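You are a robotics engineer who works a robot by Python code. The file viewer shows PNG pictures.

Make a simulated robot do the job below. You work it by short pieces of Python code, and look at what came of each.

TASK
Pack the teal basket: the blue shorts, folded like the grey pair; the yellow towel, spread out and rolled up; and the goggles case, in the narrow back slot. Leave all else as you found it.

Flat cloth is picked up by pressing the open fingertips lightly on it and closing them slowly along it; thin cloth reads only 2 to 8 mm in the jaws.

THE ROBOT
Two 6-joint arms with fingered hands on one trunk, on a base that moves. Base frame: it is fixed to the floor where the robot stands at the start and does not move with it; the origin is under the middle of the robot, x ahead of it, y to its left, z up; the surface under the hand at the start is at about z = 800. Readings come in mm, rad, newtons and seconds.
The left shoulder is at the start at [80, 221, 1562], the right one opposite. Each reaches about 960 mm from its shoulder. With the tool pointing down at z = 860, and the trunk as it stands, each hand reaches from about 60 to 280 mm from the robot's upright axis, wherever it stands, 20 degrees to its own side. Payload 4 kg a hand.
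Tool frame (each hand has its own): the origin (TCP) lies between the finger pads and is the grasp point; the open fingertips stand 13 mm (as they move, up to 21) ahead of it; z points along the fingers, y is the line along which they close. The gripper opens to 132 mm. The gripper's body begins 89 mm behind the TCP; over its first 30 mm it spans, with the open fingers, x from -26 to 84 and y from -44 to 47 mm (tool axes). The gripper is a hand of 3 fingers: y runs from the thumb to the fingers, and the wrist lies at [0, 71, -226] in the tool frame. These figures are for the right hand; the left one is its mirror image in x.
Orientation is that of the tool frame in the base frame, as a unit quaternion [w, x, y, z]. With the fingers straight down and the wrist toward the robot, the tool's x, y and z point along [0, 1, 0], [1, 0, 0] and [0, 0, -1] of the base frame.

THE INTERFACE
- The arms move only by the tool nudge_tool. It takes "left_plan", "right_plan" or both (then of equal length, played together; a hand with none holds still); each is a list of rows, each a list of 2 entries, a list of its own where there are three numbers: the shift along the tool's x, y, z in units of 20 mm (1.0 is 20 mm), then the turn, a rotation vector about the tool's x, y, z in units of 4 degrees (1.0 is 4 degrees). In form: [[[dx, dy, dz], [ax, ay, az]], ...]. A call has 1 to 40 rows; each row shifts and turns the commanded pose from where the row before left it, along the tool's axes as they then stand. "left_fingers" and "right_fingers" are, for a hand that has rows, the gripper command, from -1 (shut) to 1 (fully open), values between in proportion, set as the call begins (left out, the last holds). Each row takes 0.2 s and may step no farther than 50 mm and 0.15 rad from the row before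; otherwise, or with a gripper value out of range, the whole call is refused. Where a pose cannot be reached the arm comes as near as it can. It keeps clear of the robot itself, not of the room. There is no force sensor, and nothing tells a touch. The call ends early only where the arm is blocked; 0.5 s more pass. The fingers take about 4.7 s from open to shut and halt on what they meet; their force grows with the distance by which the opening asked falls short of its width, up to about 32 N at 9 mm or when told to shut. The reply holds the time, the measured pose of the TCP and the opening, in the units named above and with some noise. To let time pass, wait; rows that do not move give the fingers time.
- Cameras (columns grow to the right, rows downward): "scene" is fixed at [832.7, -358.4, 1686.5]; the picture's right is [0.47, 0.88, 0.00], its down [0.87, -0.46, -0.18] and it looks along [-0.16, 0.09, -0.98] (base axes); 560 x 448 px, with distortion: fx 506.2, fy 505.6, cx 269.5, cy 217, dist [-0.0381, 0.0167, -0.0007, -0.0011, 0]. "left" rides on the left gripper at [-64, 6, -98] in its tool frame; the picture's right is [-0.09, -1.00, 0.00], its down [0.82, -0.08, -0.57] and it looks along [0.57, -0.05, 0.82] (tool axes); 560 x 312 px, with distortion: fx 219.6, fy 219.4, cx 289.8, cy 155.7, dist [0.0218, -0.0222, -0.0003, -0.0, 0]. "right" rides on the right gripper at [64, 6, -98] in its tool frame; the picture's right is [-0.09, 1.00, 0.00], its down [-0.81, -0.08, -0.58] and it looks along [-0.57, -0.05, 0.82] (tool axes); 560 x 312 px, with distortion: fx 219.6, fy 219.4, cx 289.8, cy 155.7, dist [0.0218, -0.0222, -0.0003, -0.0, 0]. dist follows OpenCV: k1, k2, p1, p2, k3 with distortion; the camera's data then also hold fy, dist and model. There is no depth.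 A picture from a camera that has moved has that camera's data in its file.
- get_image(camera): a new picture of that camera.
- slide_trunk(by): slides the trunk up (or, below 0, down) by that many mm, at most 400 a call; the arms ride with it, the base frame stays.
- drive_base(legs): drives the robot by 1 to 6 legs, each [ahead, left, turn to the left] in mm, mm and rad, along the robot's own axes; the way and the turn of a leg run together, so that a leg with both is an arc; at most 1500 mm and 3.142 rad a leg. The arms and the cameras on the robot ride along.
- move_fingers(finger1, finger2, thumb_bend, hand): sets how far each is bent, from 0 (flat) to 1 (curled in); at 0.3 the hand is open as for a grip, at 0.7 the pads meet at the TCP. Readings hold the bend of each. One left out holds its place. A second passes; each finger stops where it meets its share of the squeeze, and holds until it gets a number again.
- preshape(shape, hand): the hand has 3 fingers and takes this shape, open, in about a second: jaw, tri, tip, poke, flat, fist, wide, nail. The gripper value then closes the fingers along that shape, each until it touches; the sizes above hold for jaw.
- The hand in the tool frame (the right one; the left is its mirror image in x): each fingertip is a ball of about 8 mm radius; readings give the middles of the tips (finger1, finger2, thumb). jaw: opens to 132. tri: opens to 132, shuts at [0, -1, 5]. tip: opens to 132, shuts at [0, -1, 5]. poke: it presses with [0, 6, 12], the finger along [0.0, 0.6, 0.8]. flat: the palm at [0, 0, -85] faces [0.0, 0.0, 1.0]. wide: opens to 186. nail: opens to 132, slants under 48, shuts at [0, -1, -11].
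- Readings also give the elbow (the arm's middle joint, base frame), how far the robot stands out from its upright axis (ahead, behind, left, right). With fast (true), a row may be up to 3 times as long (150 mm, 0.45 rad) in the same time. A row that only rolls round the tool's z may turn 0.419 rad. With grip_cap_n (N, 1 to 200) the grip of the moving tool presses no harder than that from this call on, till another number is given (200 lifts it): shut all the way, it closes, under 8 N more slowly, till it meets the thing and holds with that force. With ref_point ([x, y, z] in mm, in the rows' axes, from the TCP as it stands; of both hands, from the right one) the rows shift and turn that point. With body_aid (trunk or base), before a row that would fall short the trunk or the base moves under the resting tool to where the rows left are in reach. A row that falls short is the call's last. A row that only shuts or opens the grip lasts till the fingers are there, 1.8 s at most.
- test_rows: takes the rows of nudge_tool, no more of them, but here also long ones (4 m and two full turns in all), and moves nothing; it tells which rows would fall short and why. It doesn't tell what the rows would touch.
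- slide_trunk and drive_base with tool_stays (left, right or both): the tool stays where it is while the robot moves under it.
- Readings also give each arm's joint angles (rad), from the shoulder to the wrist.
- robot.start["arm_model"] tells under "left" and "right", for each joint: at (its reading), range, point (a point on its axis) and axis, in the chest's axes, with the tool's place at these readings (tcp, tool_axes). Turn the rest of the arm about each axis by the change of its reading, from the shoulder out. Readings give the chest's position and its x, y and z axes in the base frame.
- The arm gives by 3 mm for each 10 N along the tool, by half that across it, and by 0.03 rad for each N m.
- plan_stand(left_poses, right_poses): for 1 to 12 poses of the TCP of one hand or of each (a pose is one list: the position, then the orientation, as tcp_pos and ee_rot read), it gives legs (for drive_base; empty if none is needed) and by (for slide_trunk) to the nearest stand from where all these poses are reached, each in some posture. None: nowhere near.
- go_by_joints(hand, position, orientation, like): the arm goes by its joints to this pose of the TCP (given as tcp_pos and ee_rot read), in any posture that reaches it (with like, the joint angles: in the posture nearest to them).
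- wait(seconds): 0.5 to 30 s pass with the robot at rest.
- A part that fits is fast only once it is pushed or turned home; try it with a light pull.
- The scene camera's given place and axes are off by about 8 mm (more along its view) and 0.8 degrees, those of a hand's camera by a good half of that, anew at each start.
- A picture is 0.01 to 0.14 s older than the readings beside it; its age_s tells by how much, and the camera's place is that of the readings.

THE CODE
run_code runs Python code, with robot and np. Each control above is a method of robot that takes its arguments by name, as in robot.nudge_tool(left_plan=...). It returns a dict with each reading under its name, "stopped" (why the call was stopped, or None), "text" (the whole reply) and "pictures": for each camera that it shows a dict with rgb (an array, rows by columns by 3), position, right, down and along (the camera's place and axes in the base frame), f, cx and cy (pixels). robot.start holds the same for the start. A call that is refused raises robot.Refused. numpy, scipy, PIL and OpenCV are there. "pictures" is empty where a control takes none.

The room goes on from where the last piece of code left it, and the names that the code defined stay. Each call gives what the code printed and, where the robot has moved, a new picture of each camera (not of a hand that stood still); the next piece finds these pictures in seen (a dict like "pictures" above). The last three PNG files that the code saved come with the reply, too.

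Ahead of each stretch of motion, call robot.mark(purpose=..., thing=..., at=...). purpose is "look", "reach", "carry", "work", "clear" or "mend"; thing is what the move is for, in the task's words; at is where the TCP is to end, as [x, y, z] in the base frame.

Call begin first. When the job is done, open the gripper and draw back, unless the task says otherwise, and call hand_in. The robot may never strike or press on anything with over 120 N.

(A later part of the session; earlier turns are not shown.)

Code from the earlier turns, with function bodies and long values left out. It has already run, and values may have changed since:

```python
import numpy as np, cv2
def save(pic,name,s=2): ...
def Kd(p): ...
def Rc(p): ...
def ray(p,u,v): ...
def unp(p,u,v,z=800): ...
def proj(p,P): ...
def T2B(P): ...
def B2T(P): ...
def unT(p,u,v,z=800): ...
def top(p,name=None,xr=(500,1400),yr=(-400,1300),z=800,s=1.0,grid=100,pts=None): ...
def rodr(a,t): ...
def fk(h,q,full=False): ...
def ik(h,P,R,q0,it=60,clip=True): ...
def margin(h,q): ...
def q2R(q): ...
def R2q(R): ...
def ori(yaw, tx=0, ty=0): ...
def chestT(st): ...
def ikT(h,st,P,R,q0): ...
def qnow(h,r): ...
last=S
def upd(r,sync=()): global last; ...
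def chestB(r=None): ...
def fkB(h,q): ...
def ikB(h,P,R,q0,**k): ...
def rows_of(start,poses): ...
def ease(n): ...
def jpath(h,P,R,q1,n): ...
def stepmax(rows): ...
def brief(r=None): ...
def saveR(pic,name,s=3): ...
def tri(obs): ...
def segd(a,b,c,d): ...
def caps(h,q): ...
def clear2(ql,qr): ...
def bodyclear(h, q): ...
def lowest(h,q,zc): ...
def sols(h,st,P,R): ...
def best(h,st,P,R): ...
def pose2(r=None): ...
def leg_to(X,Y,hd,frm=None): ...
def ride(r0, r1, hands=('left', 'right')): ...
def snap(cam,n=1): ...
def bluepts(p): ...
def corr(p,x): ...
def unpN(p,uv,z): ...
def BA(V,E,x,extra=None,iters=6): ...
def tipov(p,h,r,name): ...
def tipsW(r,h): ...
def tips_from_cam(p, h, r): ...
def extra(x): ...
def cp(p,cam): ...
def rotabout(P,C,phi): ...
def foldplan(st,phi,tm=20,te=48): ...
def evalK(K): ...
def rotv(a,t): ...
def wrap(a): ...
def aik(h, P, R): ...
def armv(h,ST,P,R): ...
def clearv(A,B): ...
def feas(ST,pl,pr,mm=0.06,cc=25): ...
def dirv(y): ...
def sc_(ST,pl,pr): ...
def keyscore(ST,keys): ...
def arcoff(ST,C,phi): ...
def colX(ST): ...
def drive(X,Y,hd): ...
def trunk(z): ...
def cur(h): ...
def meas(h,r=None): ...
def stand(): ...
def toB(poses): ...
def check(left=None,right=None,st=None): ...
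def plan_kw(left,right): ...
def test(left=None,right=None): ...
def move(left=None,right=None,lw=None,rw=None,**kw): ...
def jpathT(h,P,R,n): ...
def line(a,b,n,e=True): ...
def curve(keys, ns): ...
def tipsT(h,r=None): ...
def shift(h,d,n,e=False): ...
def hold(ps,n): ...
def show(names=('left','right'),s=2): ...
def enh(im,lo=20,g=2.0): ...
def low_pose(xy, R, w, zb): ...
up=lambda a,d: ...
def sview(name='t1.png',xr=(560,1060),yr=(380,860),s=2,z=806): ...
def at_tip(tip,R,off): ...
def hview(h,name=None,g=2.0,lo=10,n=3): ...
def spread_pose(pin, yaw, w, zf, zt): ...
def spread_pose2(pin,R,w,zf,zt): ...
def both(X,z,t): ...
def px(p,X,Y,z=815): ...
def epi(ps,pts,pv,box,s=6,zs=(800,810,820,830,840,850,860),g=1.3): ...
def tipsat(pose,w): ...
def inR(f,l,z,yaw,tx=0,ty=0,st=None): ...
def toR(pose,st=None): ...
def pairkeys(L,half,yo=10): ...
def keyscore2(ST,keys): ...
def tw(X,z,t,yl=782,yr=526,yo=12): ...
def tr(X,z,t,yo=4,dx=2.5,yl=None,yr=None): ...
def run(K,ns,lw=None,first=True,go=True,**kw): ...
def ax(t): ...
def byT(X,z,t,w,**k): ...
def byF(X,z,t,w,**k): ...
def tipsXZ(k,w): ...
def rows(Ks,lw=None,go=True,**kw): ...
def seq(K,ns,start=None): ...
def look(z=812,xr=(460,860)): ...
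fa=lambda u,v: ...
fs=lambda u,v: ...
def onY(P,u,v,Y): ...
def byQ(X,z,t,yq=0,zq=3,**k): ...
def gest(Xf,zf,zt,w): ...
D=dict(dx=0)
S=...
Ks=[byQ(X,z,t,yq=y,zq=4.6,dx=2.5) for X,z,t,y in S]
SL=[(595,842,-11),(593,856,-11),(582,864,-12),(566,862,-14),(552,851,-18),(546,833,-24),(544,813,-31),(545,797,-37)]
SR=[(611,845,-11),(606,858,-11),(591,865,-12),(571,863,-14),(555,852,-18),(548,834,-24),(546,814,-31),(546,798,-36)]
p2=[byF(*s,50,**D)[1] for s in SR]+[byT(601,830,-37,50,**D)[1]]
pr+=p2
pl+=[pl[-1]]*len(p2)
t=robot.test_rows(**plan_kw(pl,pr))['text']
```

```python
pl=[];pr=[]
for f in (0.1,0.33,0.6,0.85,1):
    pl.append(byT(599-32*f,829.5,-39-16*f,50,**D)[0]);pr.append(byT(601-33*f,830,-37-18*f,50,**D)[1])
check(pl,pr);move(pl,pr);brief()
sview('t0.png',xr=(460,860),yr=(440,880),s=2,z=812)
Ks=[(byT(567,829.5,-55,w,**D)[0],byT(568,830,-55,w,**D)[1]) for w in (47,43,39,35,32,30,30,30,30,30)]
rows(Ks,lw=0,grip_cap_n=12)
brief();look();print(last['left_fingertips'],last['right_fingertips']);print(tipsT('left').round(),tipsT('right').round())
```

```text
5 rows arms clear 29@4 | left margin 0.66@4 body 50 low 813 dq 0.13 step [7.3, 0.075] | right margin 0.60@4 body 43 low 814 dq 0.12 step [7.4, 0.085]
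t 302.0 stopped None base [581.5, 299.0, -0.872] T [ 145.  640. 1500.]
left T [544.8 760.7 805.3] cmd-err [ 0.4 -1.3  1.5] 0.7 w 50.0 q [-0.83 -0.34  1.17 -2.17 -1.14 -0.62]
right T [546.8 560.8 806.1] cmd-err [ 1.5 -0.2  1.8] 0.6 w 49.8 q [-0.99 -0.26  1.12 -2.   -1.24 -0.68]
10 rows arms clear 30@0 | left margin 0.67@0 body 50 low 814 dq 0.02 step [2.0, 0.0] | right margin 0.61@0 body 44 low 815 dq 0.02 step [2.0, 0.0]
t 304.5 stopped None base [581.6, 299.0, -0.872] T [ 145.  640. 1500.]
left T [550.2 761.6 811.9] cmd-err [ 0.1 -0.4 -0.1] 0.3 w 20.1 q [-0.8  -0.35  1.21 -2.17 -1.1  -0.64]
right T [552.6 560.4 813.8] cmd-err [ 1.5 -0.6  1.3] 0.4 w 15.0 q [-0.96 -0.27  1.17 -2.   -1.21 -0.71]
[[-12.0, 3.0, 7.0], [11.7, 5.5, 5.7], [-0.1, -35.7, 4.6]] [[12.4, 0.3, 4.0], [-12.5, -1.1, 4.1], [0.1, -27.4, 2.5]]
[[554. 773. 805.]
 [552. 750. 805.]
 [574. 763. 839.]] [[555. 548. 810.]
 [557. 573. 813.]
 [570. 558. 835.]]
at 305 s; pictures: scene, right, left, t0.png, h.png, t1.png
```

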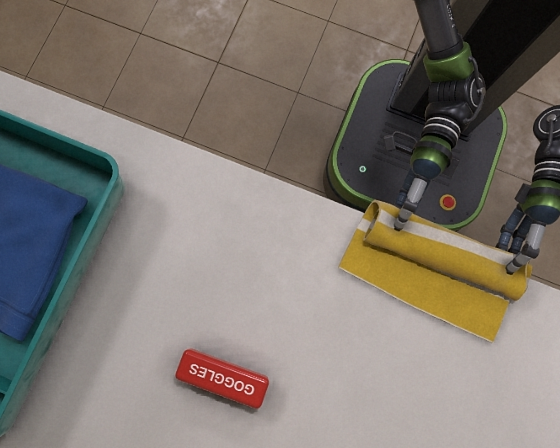

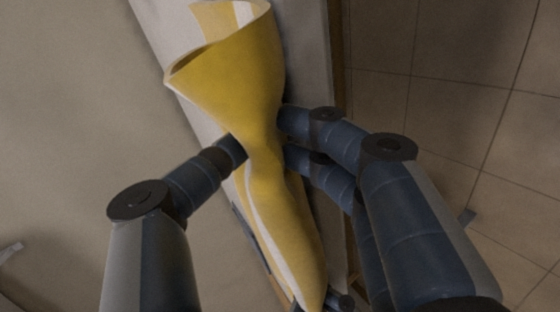

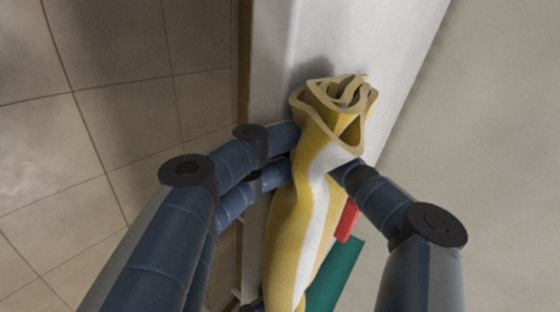

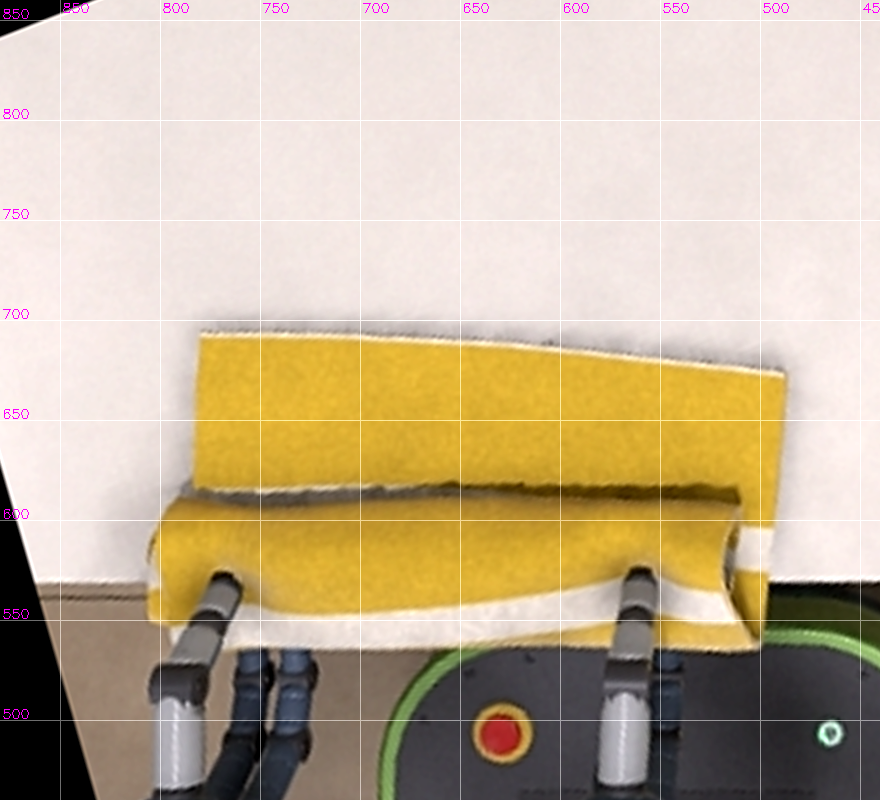

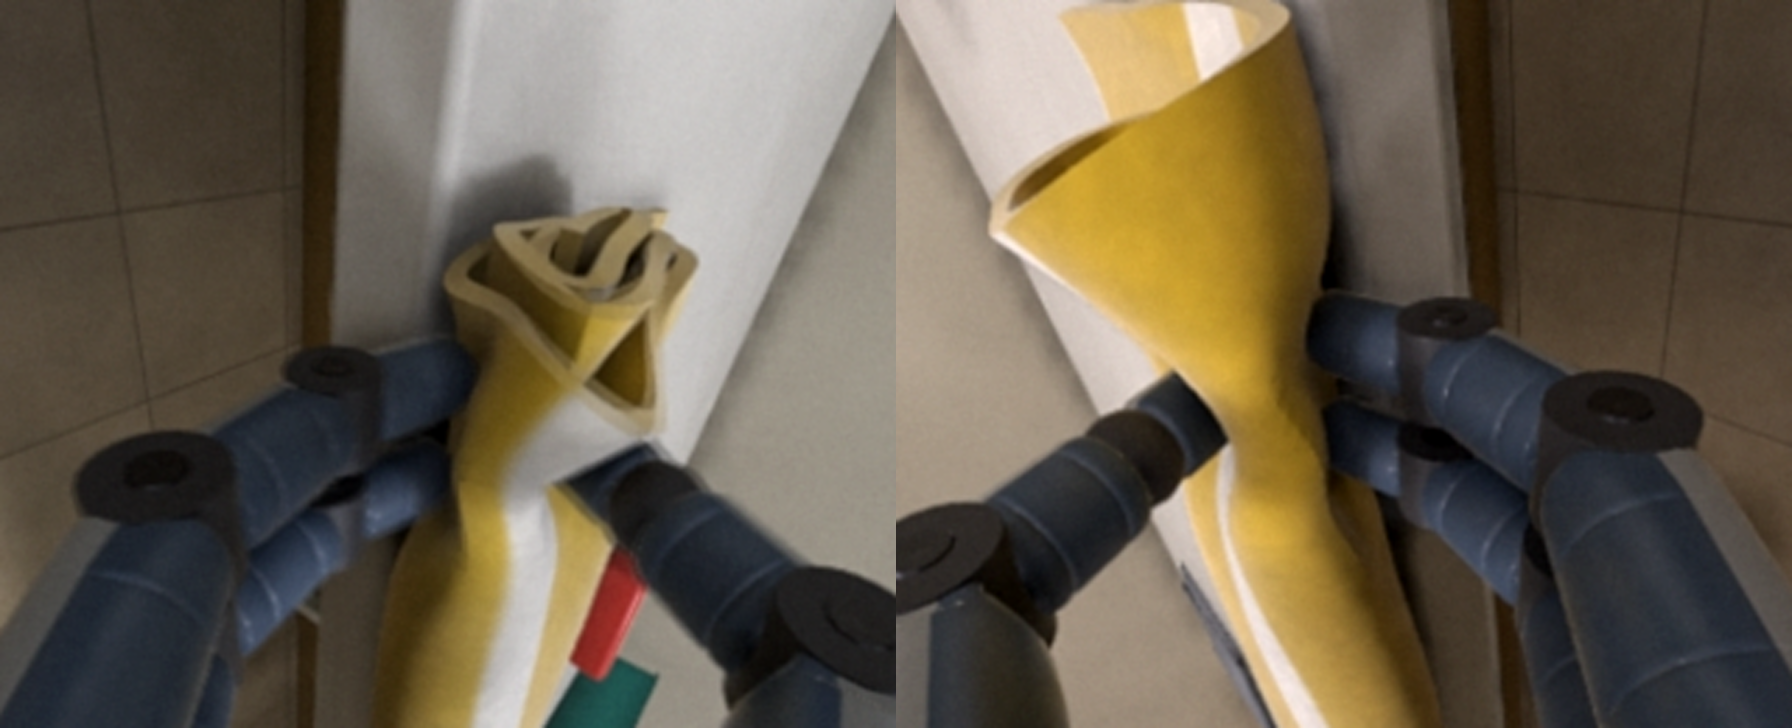

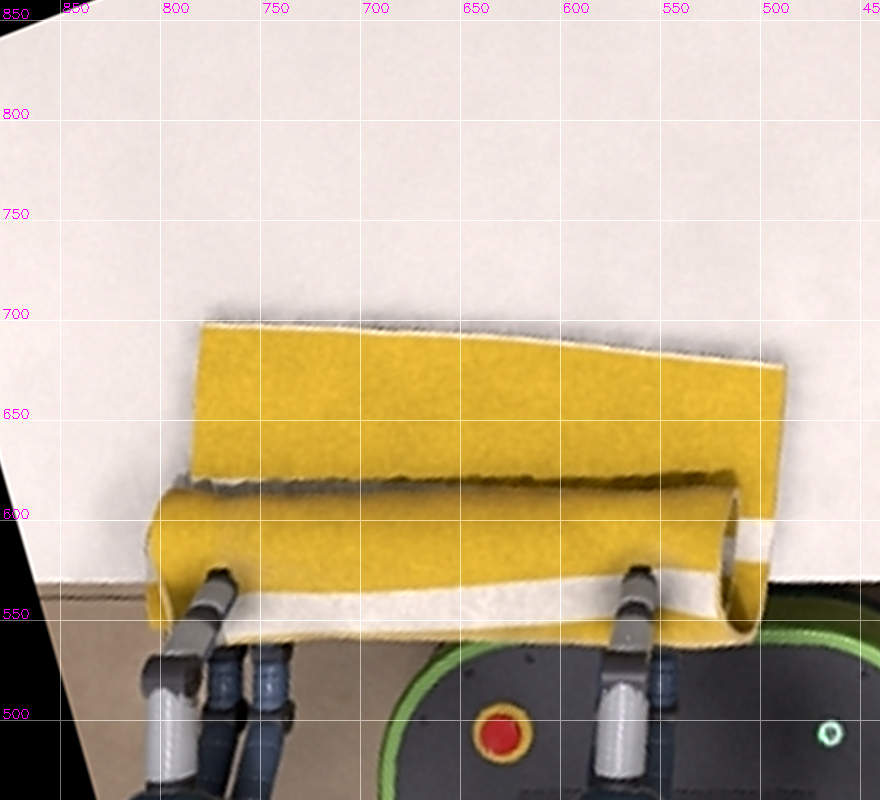

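```python
p=sview('t2.png',xr=(600,1250),yr=(-350,480),s=1.5,z=812)
```

```text
at 305 s; pictures: t2.png
```

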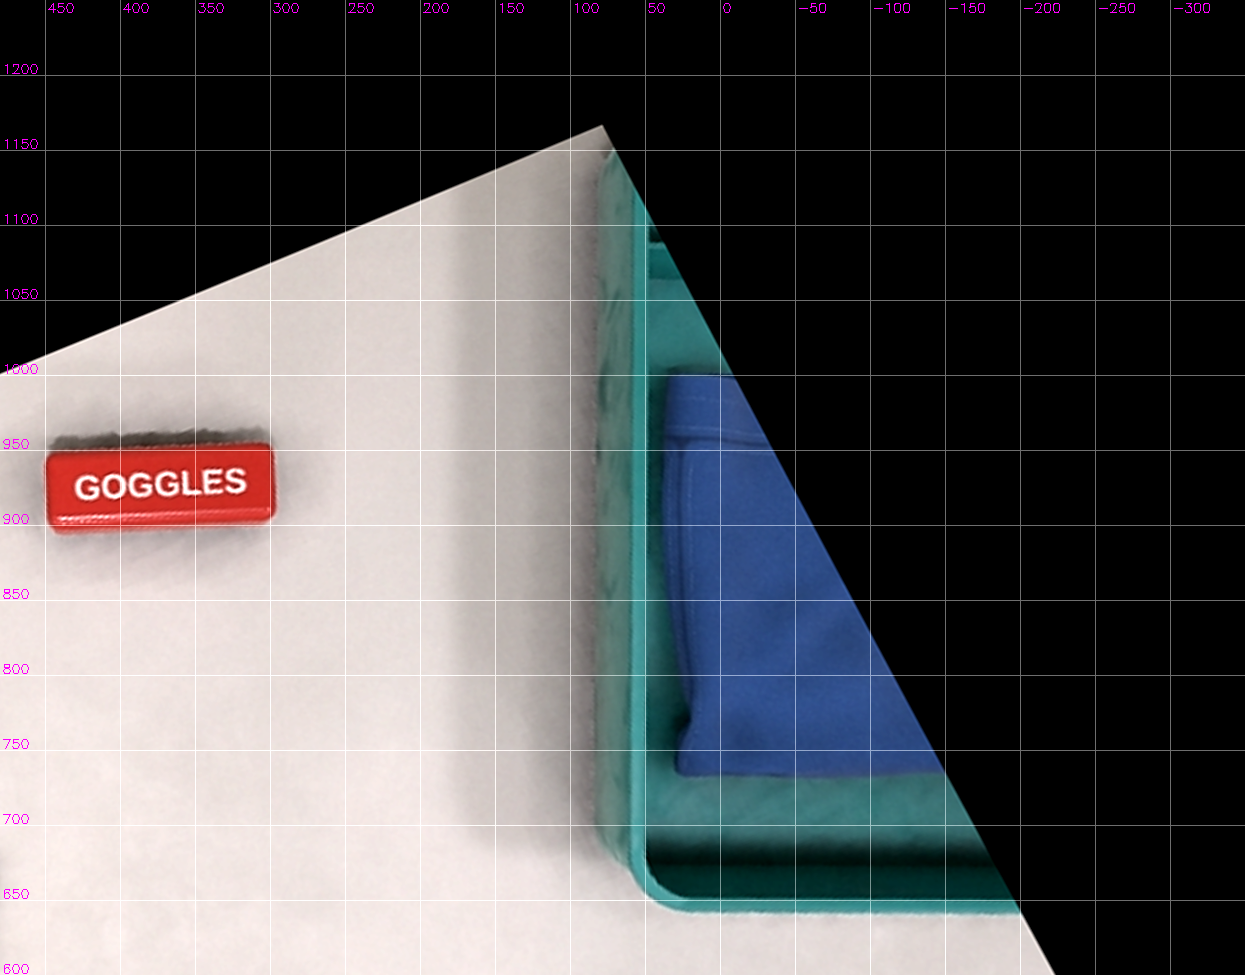

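```python
YB=-100
def trb(X,z,t,yo=4,dx=0,yc=None): 
    yc=YB if yc is None else yc
    return tr(X,z,t,yo=yo,dx=dx,yl=yc+100.5,yr=yc-100.5)
for ch in (1500,1440,1380,1320,1260):
    ST=np.array([[262,-100,0,ch]],float)
    print('chest',ch)
    for X,z in ((1030,850),(1030,900),(1080,960),(1130,1000)):
        s=''
        for t in (-30,-20,-10,0,10,20):
            l,r=trb(X,z,t); ok,m,c,A,B=feas(ST,l,r)
            s+=' | t%d m%.2f c%d'%(t,m[0],c[0])
        print(' ',X,z,s)
```

```text
chest 1500
  1030 850  | t-30 m-1.00 c29 | t-20 m-1.00 c58 | t-10 m-1.00 c40 | t0 m-1.00 c23 | t10 m-1.00 c18 | t20 m-1.00 c17
  1030 900  | t-30 m0.30 c59 | t-20 m0.24 c32 | t-10 m0.05 c24 | t0 m-1.00 c22 | t10 m-1.00 c18 | t20 m-1.00 c17
  1080 960  | t-30 m0.27 c41 | t-20 m0.15 c26 | t-10 m-1.00 c26 | t0 m-1.00 c19 | t10 m-1.00 c17 | t20 m-1.00 c16
  1130 1000  | t-30 m-0.01 c49 | t-20 m-1.00 c37 | t-10 m-1.00 c22 | t0 m-1.00 c18 | t10 m-1.00 c17 | t20 m-1.00 c16
chest 1440
  1030 850  | t-30 m0.36 c51 | t-20 m0.30 c29 | t-10 m0.13 c22 | t0 m-1.00 c21 | t10 m-1.00 c18 | t20 m-1.00 c17
  1030 900  | t-30 m0.58 c31 | t-20 m0.38 c22 | t-10 m0.26 c19 | t0 m0.13 c18 | t10 m-1.00 c18 | t20 m-1.00 c16
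  1080 960  | t-30 m0.47 c25 | t-20 m0.30 c20 | t-10 m0.22 c18 | t0 m-1.00 c19 | t10 m-1.00 c17 | t20 m-1.00 c16
  1130 1000  | t-30 m0.32 c25 | t-20 m0.14 c21 | t-10 m-1.00 c20 | t0 m-1.00 c18 | t10 m-1.00 c16 | t20 m-1.00 c16
chest 1380
  1030 850  | t-30 m0.58 c29 | t-20 m0.35 c22 | t-10 m0.25 c19 | t0 m0.18 c18 | t10 m-1.00 c18 | t20 m-1.00 c16
  1030 900  | t-30 m0.41 c23 | t-20 m0.26 c19 | t-10 m0.19 c18 | t0 m0.15 c17 | t10 m-0.01 c17 | t20 m-1.00 c16
  1080 960  | t-30 m0.31 c21 | t-20 m0.21 c18 | t-10 m0.16 c17 | t0 m0.10 c17 | t10 m-1.00 c17 | t20 m-1.00 c16
  1130 1000  | t-30 m0.30 c20 | t-20 m0.22 c18 | t-10 m0.02 c18 | t0 m-1.00 c17 | t10 m-1.00 c16 | t20 m-1.00 c16
chest 1320
  1030 850  | t-30 m0.38 c22 | t-20 m0.25 c19 | t-10 m0.18 c17 | t0 m0.15 c17 | t10 m0.05 c17 | t20 m-1.00 c16
  1030 900  | t-30 m0.29 c20 | t-20 m0.20 c18 | t-10 m0.15 c17 | t0 m0.12 c16 | t10 m0.11 c16 | t20 m-1.00 c16
  1080 960  | t-30 m0.22 c18 | t-20 m0.16 c17 | t-10 m0.13 c16 | t0 m0.11 c16 | t10 m-1.00 c16 | t20 m-1.00 c16
  1130 1000  | t-30 m0.21 c18 | t-20 m0.16 c17 | t-10 m0.14 c17 | t0 m-1.00 c17 | t10 m-1.00 c16 | t20 m-1.00 c16
chest 1260
  1030 850  | t-30 m0.27 c19 | t-20 m0.19 c18 | t-10 m0.14 c17 | t0 m0.11 c16 | t10 m0.10 c16 | t20 m-1.00 c16
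  1030 900  | t-30 m0.21 c18 | t-20 m0.15 c17 | t-10 m0.11 c16 | t0 m0.09 c16 | t10 m0.09 c16 | t20 m-0.27 c16
  1080 960  | t-30 m0.16 c17 | t-20 m0.12 c16 | t-10 m0.10 c16 | t0 m0.09 c16 | t10 m-1.00 c16 | t20 m-1.00 c16
  1130 1000  | t-30 m0.16 c17 | t-20 m0.12 c16 | t-10 m0.11 c16 | t0 m-1.00 c17 | t10 m-1.00 c16 | t20 m-1.00 c16
at 305 s; pictures: none, as the robot has not moved
```

```python
robot.mark(purpose='work',thing='yellow towel',at=list(T2B(np.array([598,662,843.]))))
KL=[(572,845,-28),(574,854,0),(588,852,21),(605,839,33),(618,821,39)]
KR=[(574,845,-28),(580,854,0),(592,852,21),(606,839,33),(617,821,39)]
K=[(byT(*l,44,**D)[0],byT(*r,37,**D)[1]) for l,r in zip(KL,KR)]
for k in K: print(k[0][0].round(),k[1][0].round())
run(K,[4,4,3,2,3])
brief();look();print(last['left_fingertips'],last['right_fingertips']);print(tipsT('left').round(),tipsT('right').round())
```

```text
[543. 762. 834.] [548. 561. 835.]
[543. 762. 858.] [552. 561. 858.]
[560. 762. 867.] [568. 561. 865.]
[581. 762. 859.] [585. 561. 857.]
[596. 762. 843.] [598. 561. 841.]
16 rows arms clear 17@15 | left margin 0.12@15 body 54 low 852 dq 0.37 step [11.3, 0.122] | right margin 0.26@15 body 50 low 854 dq 0.27 step [10.0, 0.122]
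t 308.8 stopped None base [581.5, 299.0, -0.872] T [ 148.  640. 1500.]
left T [597.7 761.9 844.8] cmd-err [ 1.4 -0.1  1.3] 0.2 w 12.3 q [-0.22  0.26  1.18 -0.03 -1.43 -2.88]
right T [601.1 560.2 844.7] cmd-err [ 3.1 -0.8  3.4] 0.2 w 11.0 q [-0.31  0.32  1.1  -0.06 -1.42 -2.75]
[[-12.2, -0.3, 5.3], [11.7, -1.0, 4.1], [0.2, -26.0, 3.4]] [[12.6, 2.0, 6.5], [-12.3, 1.6, 5.4], [-0.2, -24.4, 2.6]]
[[594. 774. 841.]
 [596. 750. 841.]
 [616. 763. 826.]] [[595. 548. 842.]
 [597. 573. 841.]
 [618. 558. 827.]]
at 309 s; pictures: scene, right, left, h.png, t1.png
```

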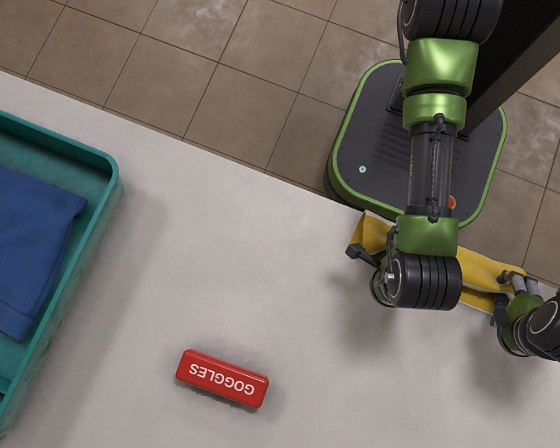

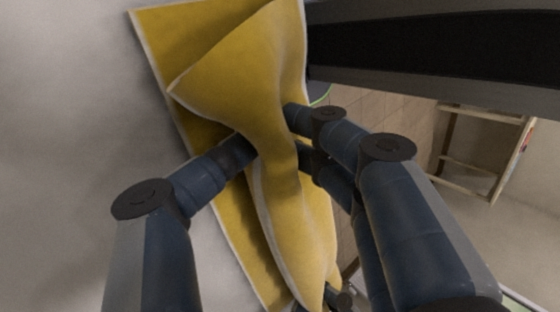

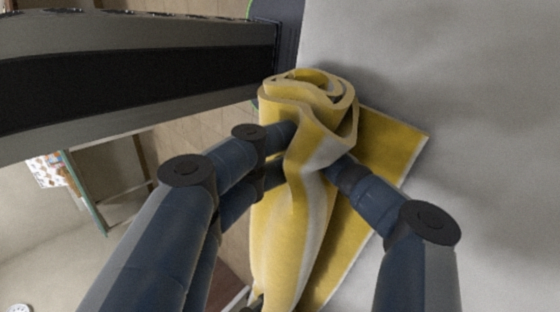

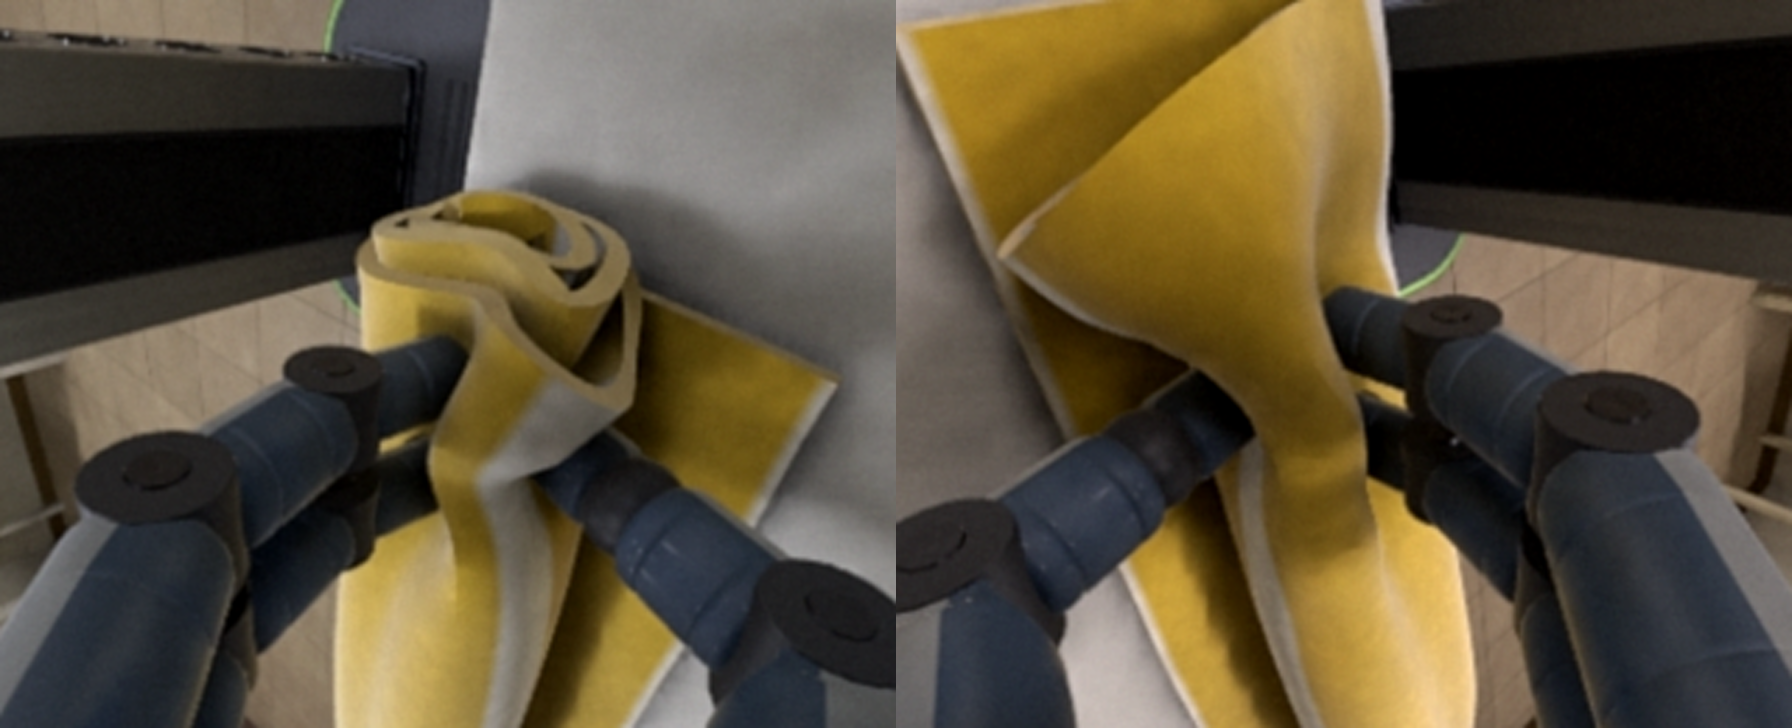

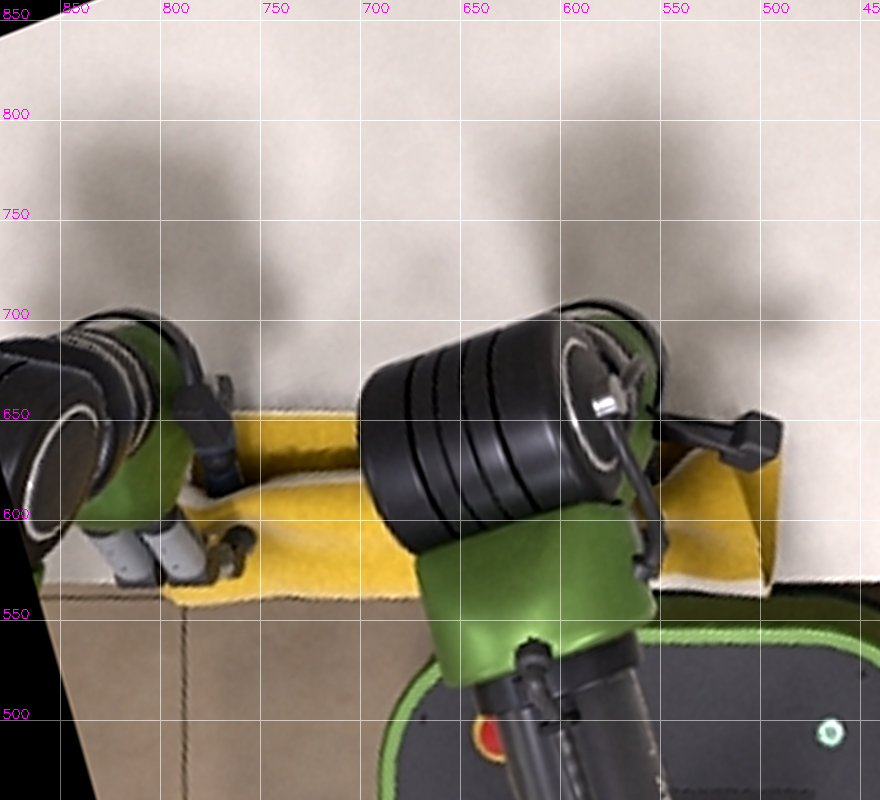

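```python
robot.mark(purpose='reach',thing='yellow towel',at=list(T2B(np.array([600,662,828.]))))
S=[(596,841.5,35,4.4),(598,843,31,7.8),(600,844.5,27,11.2),(602,846,23,14.6),(604,847.5,20,18),(605,849,17,21.4),(606,850,15,25),(606,850.5,14,28),(606,851,14,31)]
Ks=[byQ(X,z,t,yq=y,zq=4.6,dx=0) for X,z,t,y in S]
for k,w in zip(Ks,(34,34,34,34,34,34,36,42,48)): print(k[0][0].round(),tipsXZ(k,w)[1])
rows(Ks,lw=50)
brief();look();print(tipsT('left').round(),tipsT('right').round())
```

```text
[602. 762. 843.] [621.0, 825.0]
[607. 762. 843.] [627.0, 826.0]
[612. 762. 844.] [633.0, 828.0]
[617. 762. 845.] [640.0, 831.0]
[622. 762. 846.] [646.0, 833.0]
[627. 762. 847.] [650.0, 836.0]
[631. 762. 848.] [656.0, 837.0]
[634. 762. 848.] [662.0, 837.0]
[637. 762. 848.] [668.0, 836.0]
9 rows arms clear 17@0 | left margin 0.12@0 body 85 low 1006 dq 0.06 step [6.0, 0.07] | right margin 0.27@0 body 85 low 1005 dq 0.06 step [5.4, 0.07]
t 311.4 stopped None base [581.5, 299.0, -0.872] T [ 147.  640. 1500.]
left T [637.6 761.9 848.3] cmd-err [ 0.4 -0.1  0.3] 0.3 w 51.7 q [-0.25  0.08  1.48 -0.15 -1.12 -2.81]
right T [638.6 560.6 849.5] cmd-err [ 1.4 -0.4  1.5] 0.6 w 50.7 q [-0.35  0.12  1.42 -0.22 -1.15 -2.66]
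[[603. 773. 851.]
 [604. 748. 851.]
 [669. 763. 836.]] [[604. 551. 853.]
 [607. 576. 852.]
 [672. 558. 838.]]
at 311 s; pictures: scene, right, left, h.png, t1.png
```

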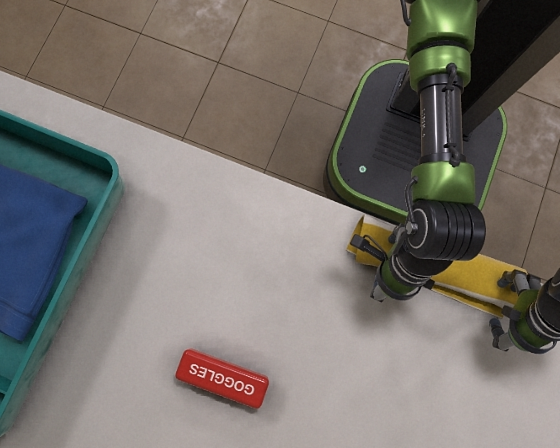

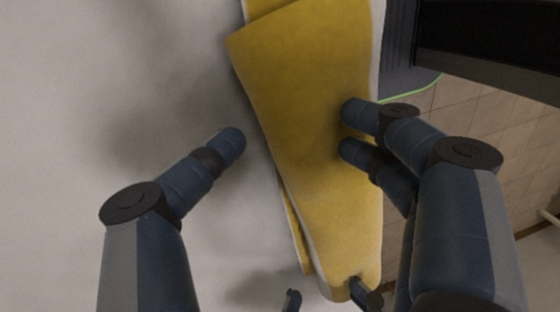

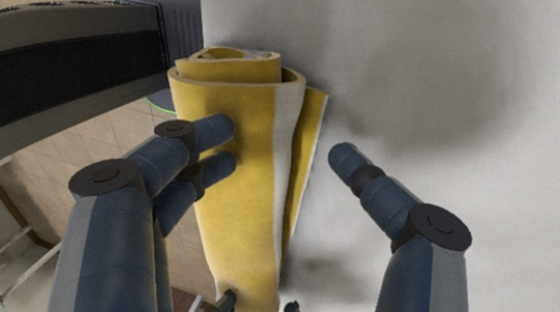

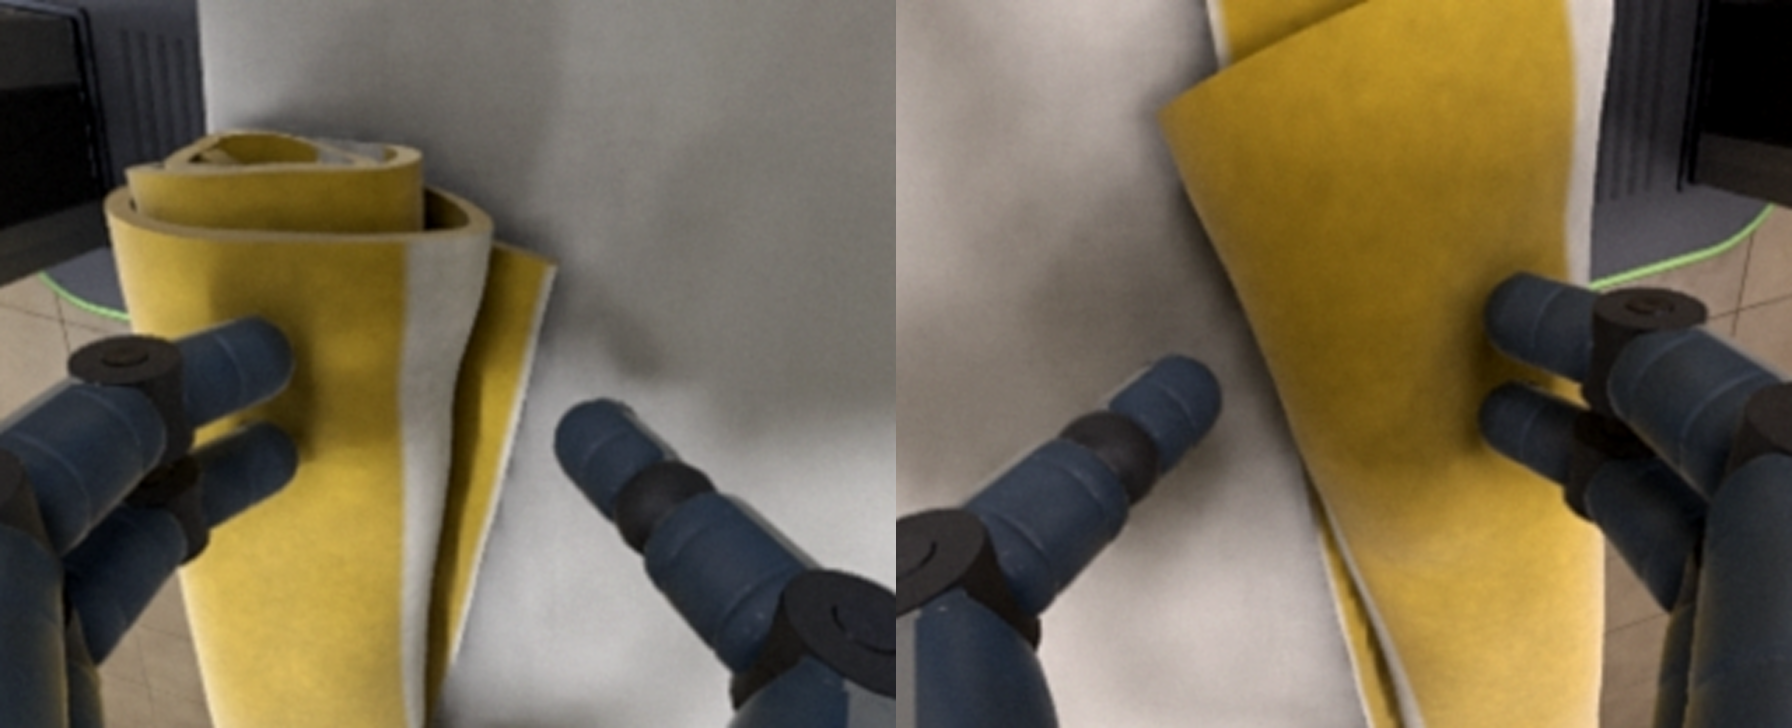

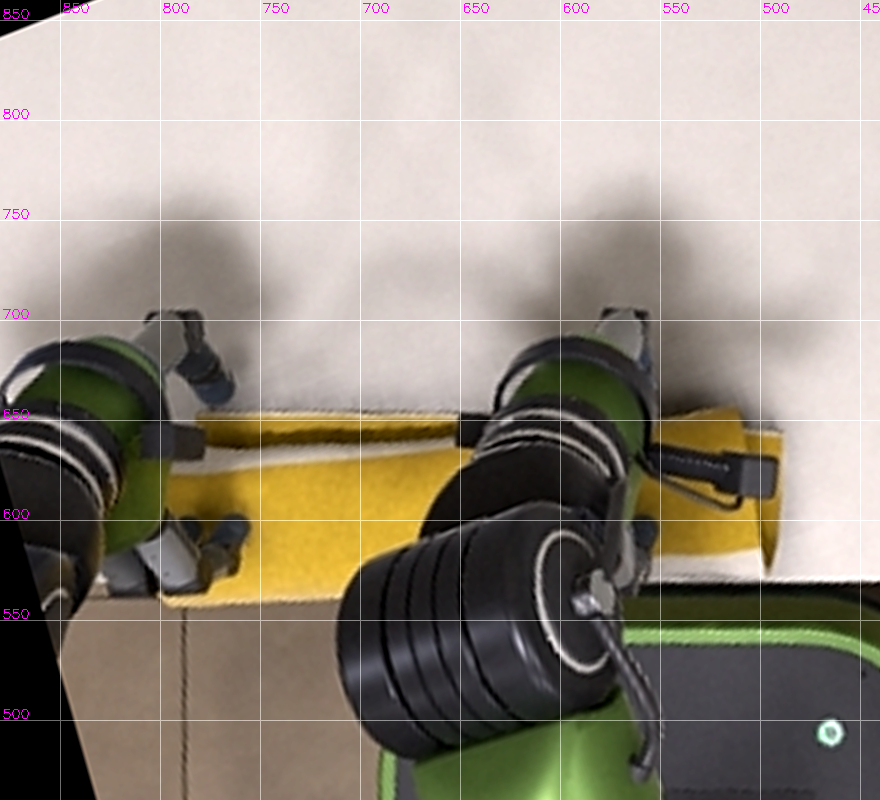

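```python
ws=[56.6,62,68,73,79,84,90,96,101,104,104,104];ts=[19,21,21,20,18,16,13,10,6,1,-4,-8]
Ks=[]
for i,(w,t) in enumerate(zip(ws,ts)):
    f=(i+1)/12; g=f*f*(3-2*f)
    Ks.append((byT(669-10*f,836-4*f,t,w,dx=0,yl=762-14*g)[0],byT(671+1*f,836-4*f,t,w,dx=0,yr=561-14*g)[1]))
rows(Ks,lw=104)
YL,YR=748,547
brief();look();print(tipsT('left').round(),tipsT('right').round())
```

```text
12 rows arms clear 18@1 | left margin 0.16@1 body 57 low 978 dq 0.10 step [6.3, 0.087] | right margin 0.31@2 body 53 low 978 dq 0.10 step [6.0, 0.087]
t 314.3 stopped None base [581.5, 299.0, -0.872] T [ 146.  640. 1500.]
left T [598.9 747.3 827.6] cmd-err [ 0.9 -0.7  0.3] 0.7 w 104.1 q [-0.41 -0.21  1.64 -0.52 -0.7  -2.41]
right T [613.4 546.4 828. ] cmd-err [ 2.4 -0.6  0.7] 0.3 w 105.1 q [-0.44 -0.15  1.59 -0.56 -0.75 -2.33]
[[539. 757. 814.]
 [541. 733. 814.]
 [660. 750. 833.]] [[553. 540. 813.]
 [556. 564. 814.]
 [674. 541. 833.]]
at 314 s; pictures: scene, right, left, h.png, t1.png
```

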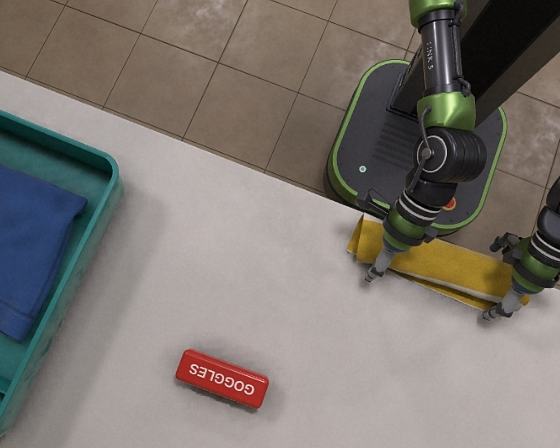

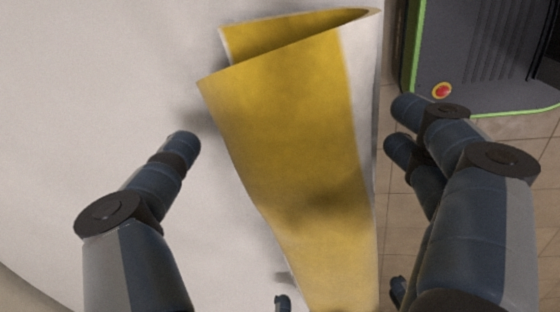

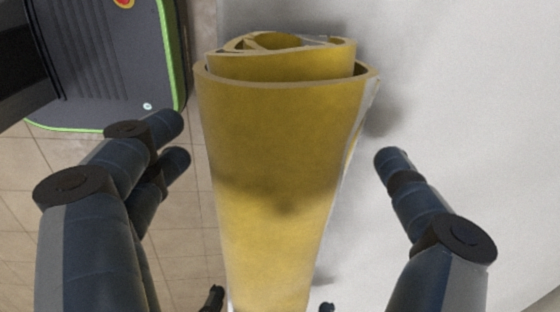

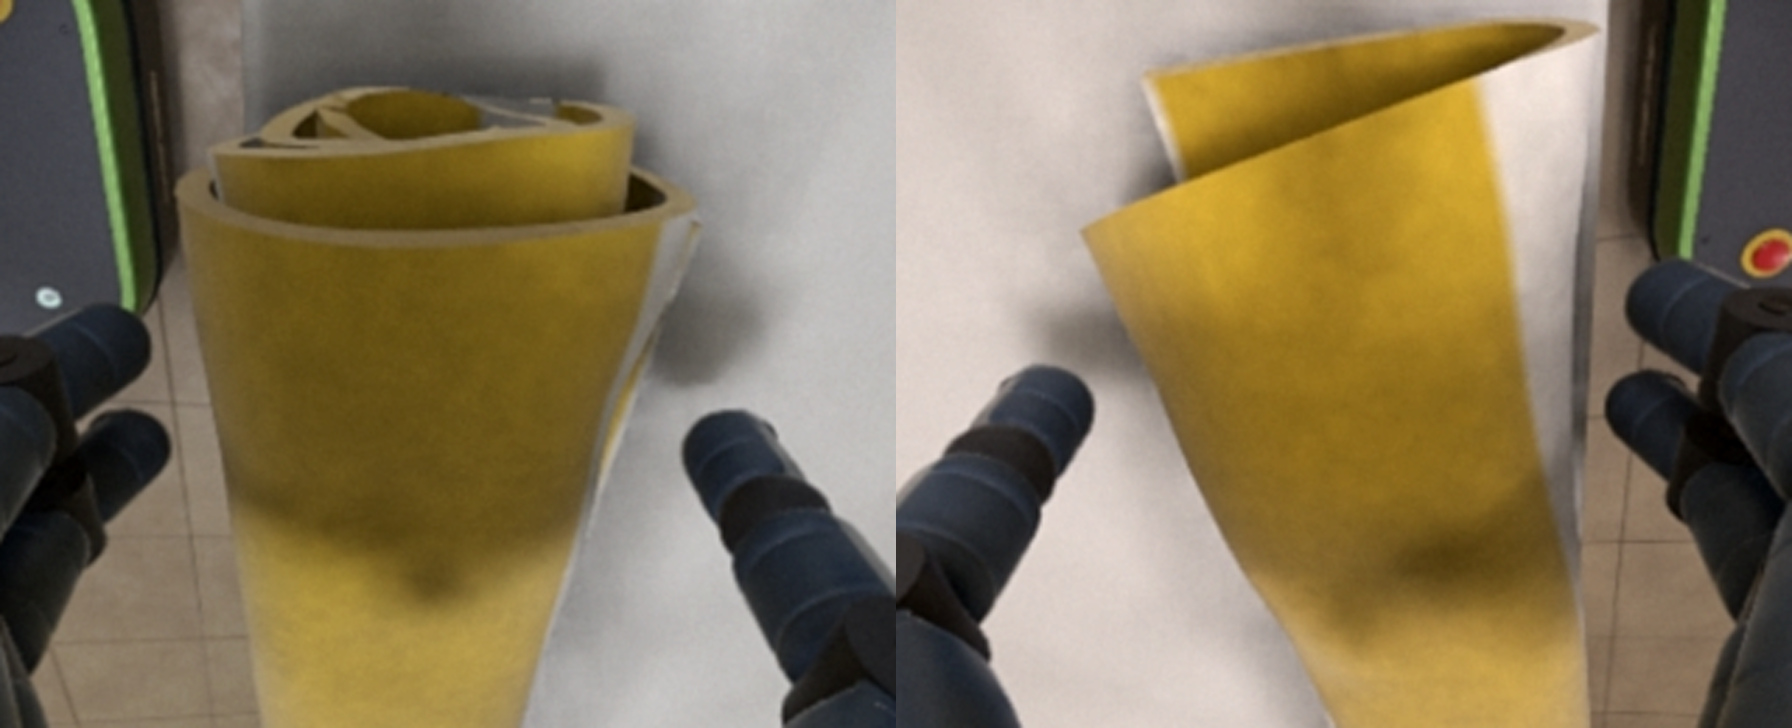

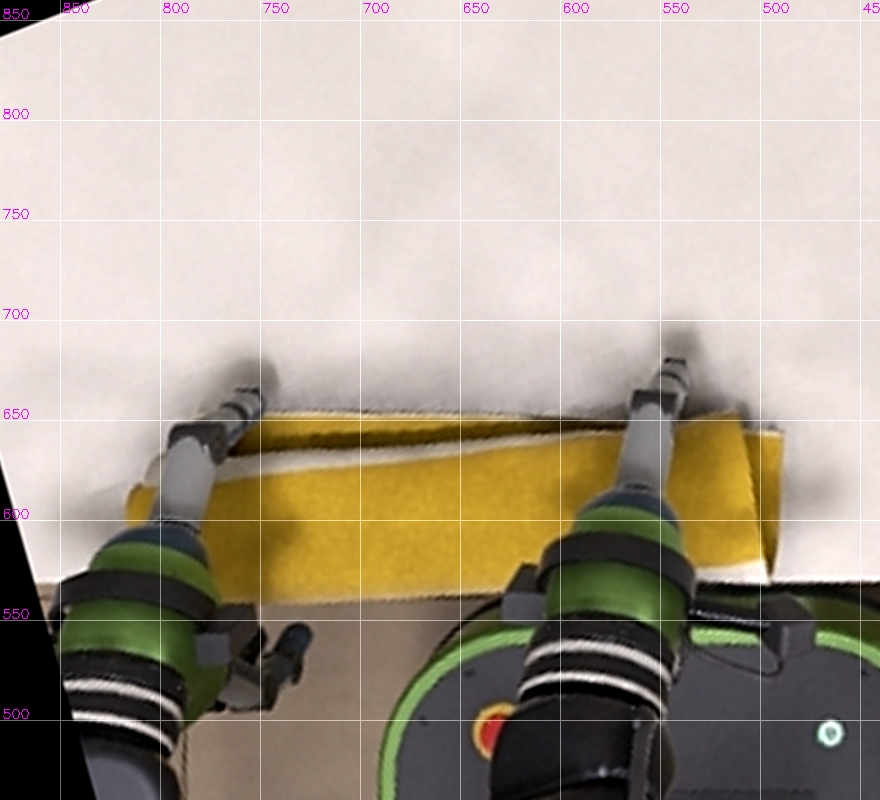

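```python
a,b=cur('left'),cur('right')
pl=[(a[0]+[0,0,-2*min(1,(i+1)/8)],a[1]) for i in range(13)];pr=[(b[0]+[0,0,-2*min(1,(i+1)/8)],b[1]) for i in range(13)]
move(pl,pr,lw=32,rw=32,grip_cap_n=8)
brief();look();print(last['left_fingertips'],last['right_fingertips']);print(tipsT('left').round(),tipsT('right').round())
```

```text
t 317.6 stopped None base [581.5, 299.0, -0.872] T [ 146.  640. 1500.]
left T [599.1 747.6 827. ] cmd-err [ 1.  -0.4  1.7] 0.7 w 28.9 q [-0.4  -0.21  1.64 -0.52 -0.7  -2.41]
right T [612.9 545.9 827.5] cmd-err [ 1.8 -1.1  2.2] 0.3 w 28.7 q [-0.43 -0.15  1.59 -0.56 -0.75 -2.33]
[[-12.6, 23.7, 5.2], [11.5, 23.6, 5.2], [-0.1, -22.6, 3.4]] [[11.6, 21.7, 5.2], [-11.7, 24.0, 4.5], [-0.7, -23.4, 3.6]]
[[576. 759. 818.]
 [577. 735. 818.]
 [622. 749. 827.]] [[591. 536. 819.]
 [591. 560. 820.]
 [636. 544. 827.]]
at 318 s; pictures: scene, right, left, h.png, t1.png
```

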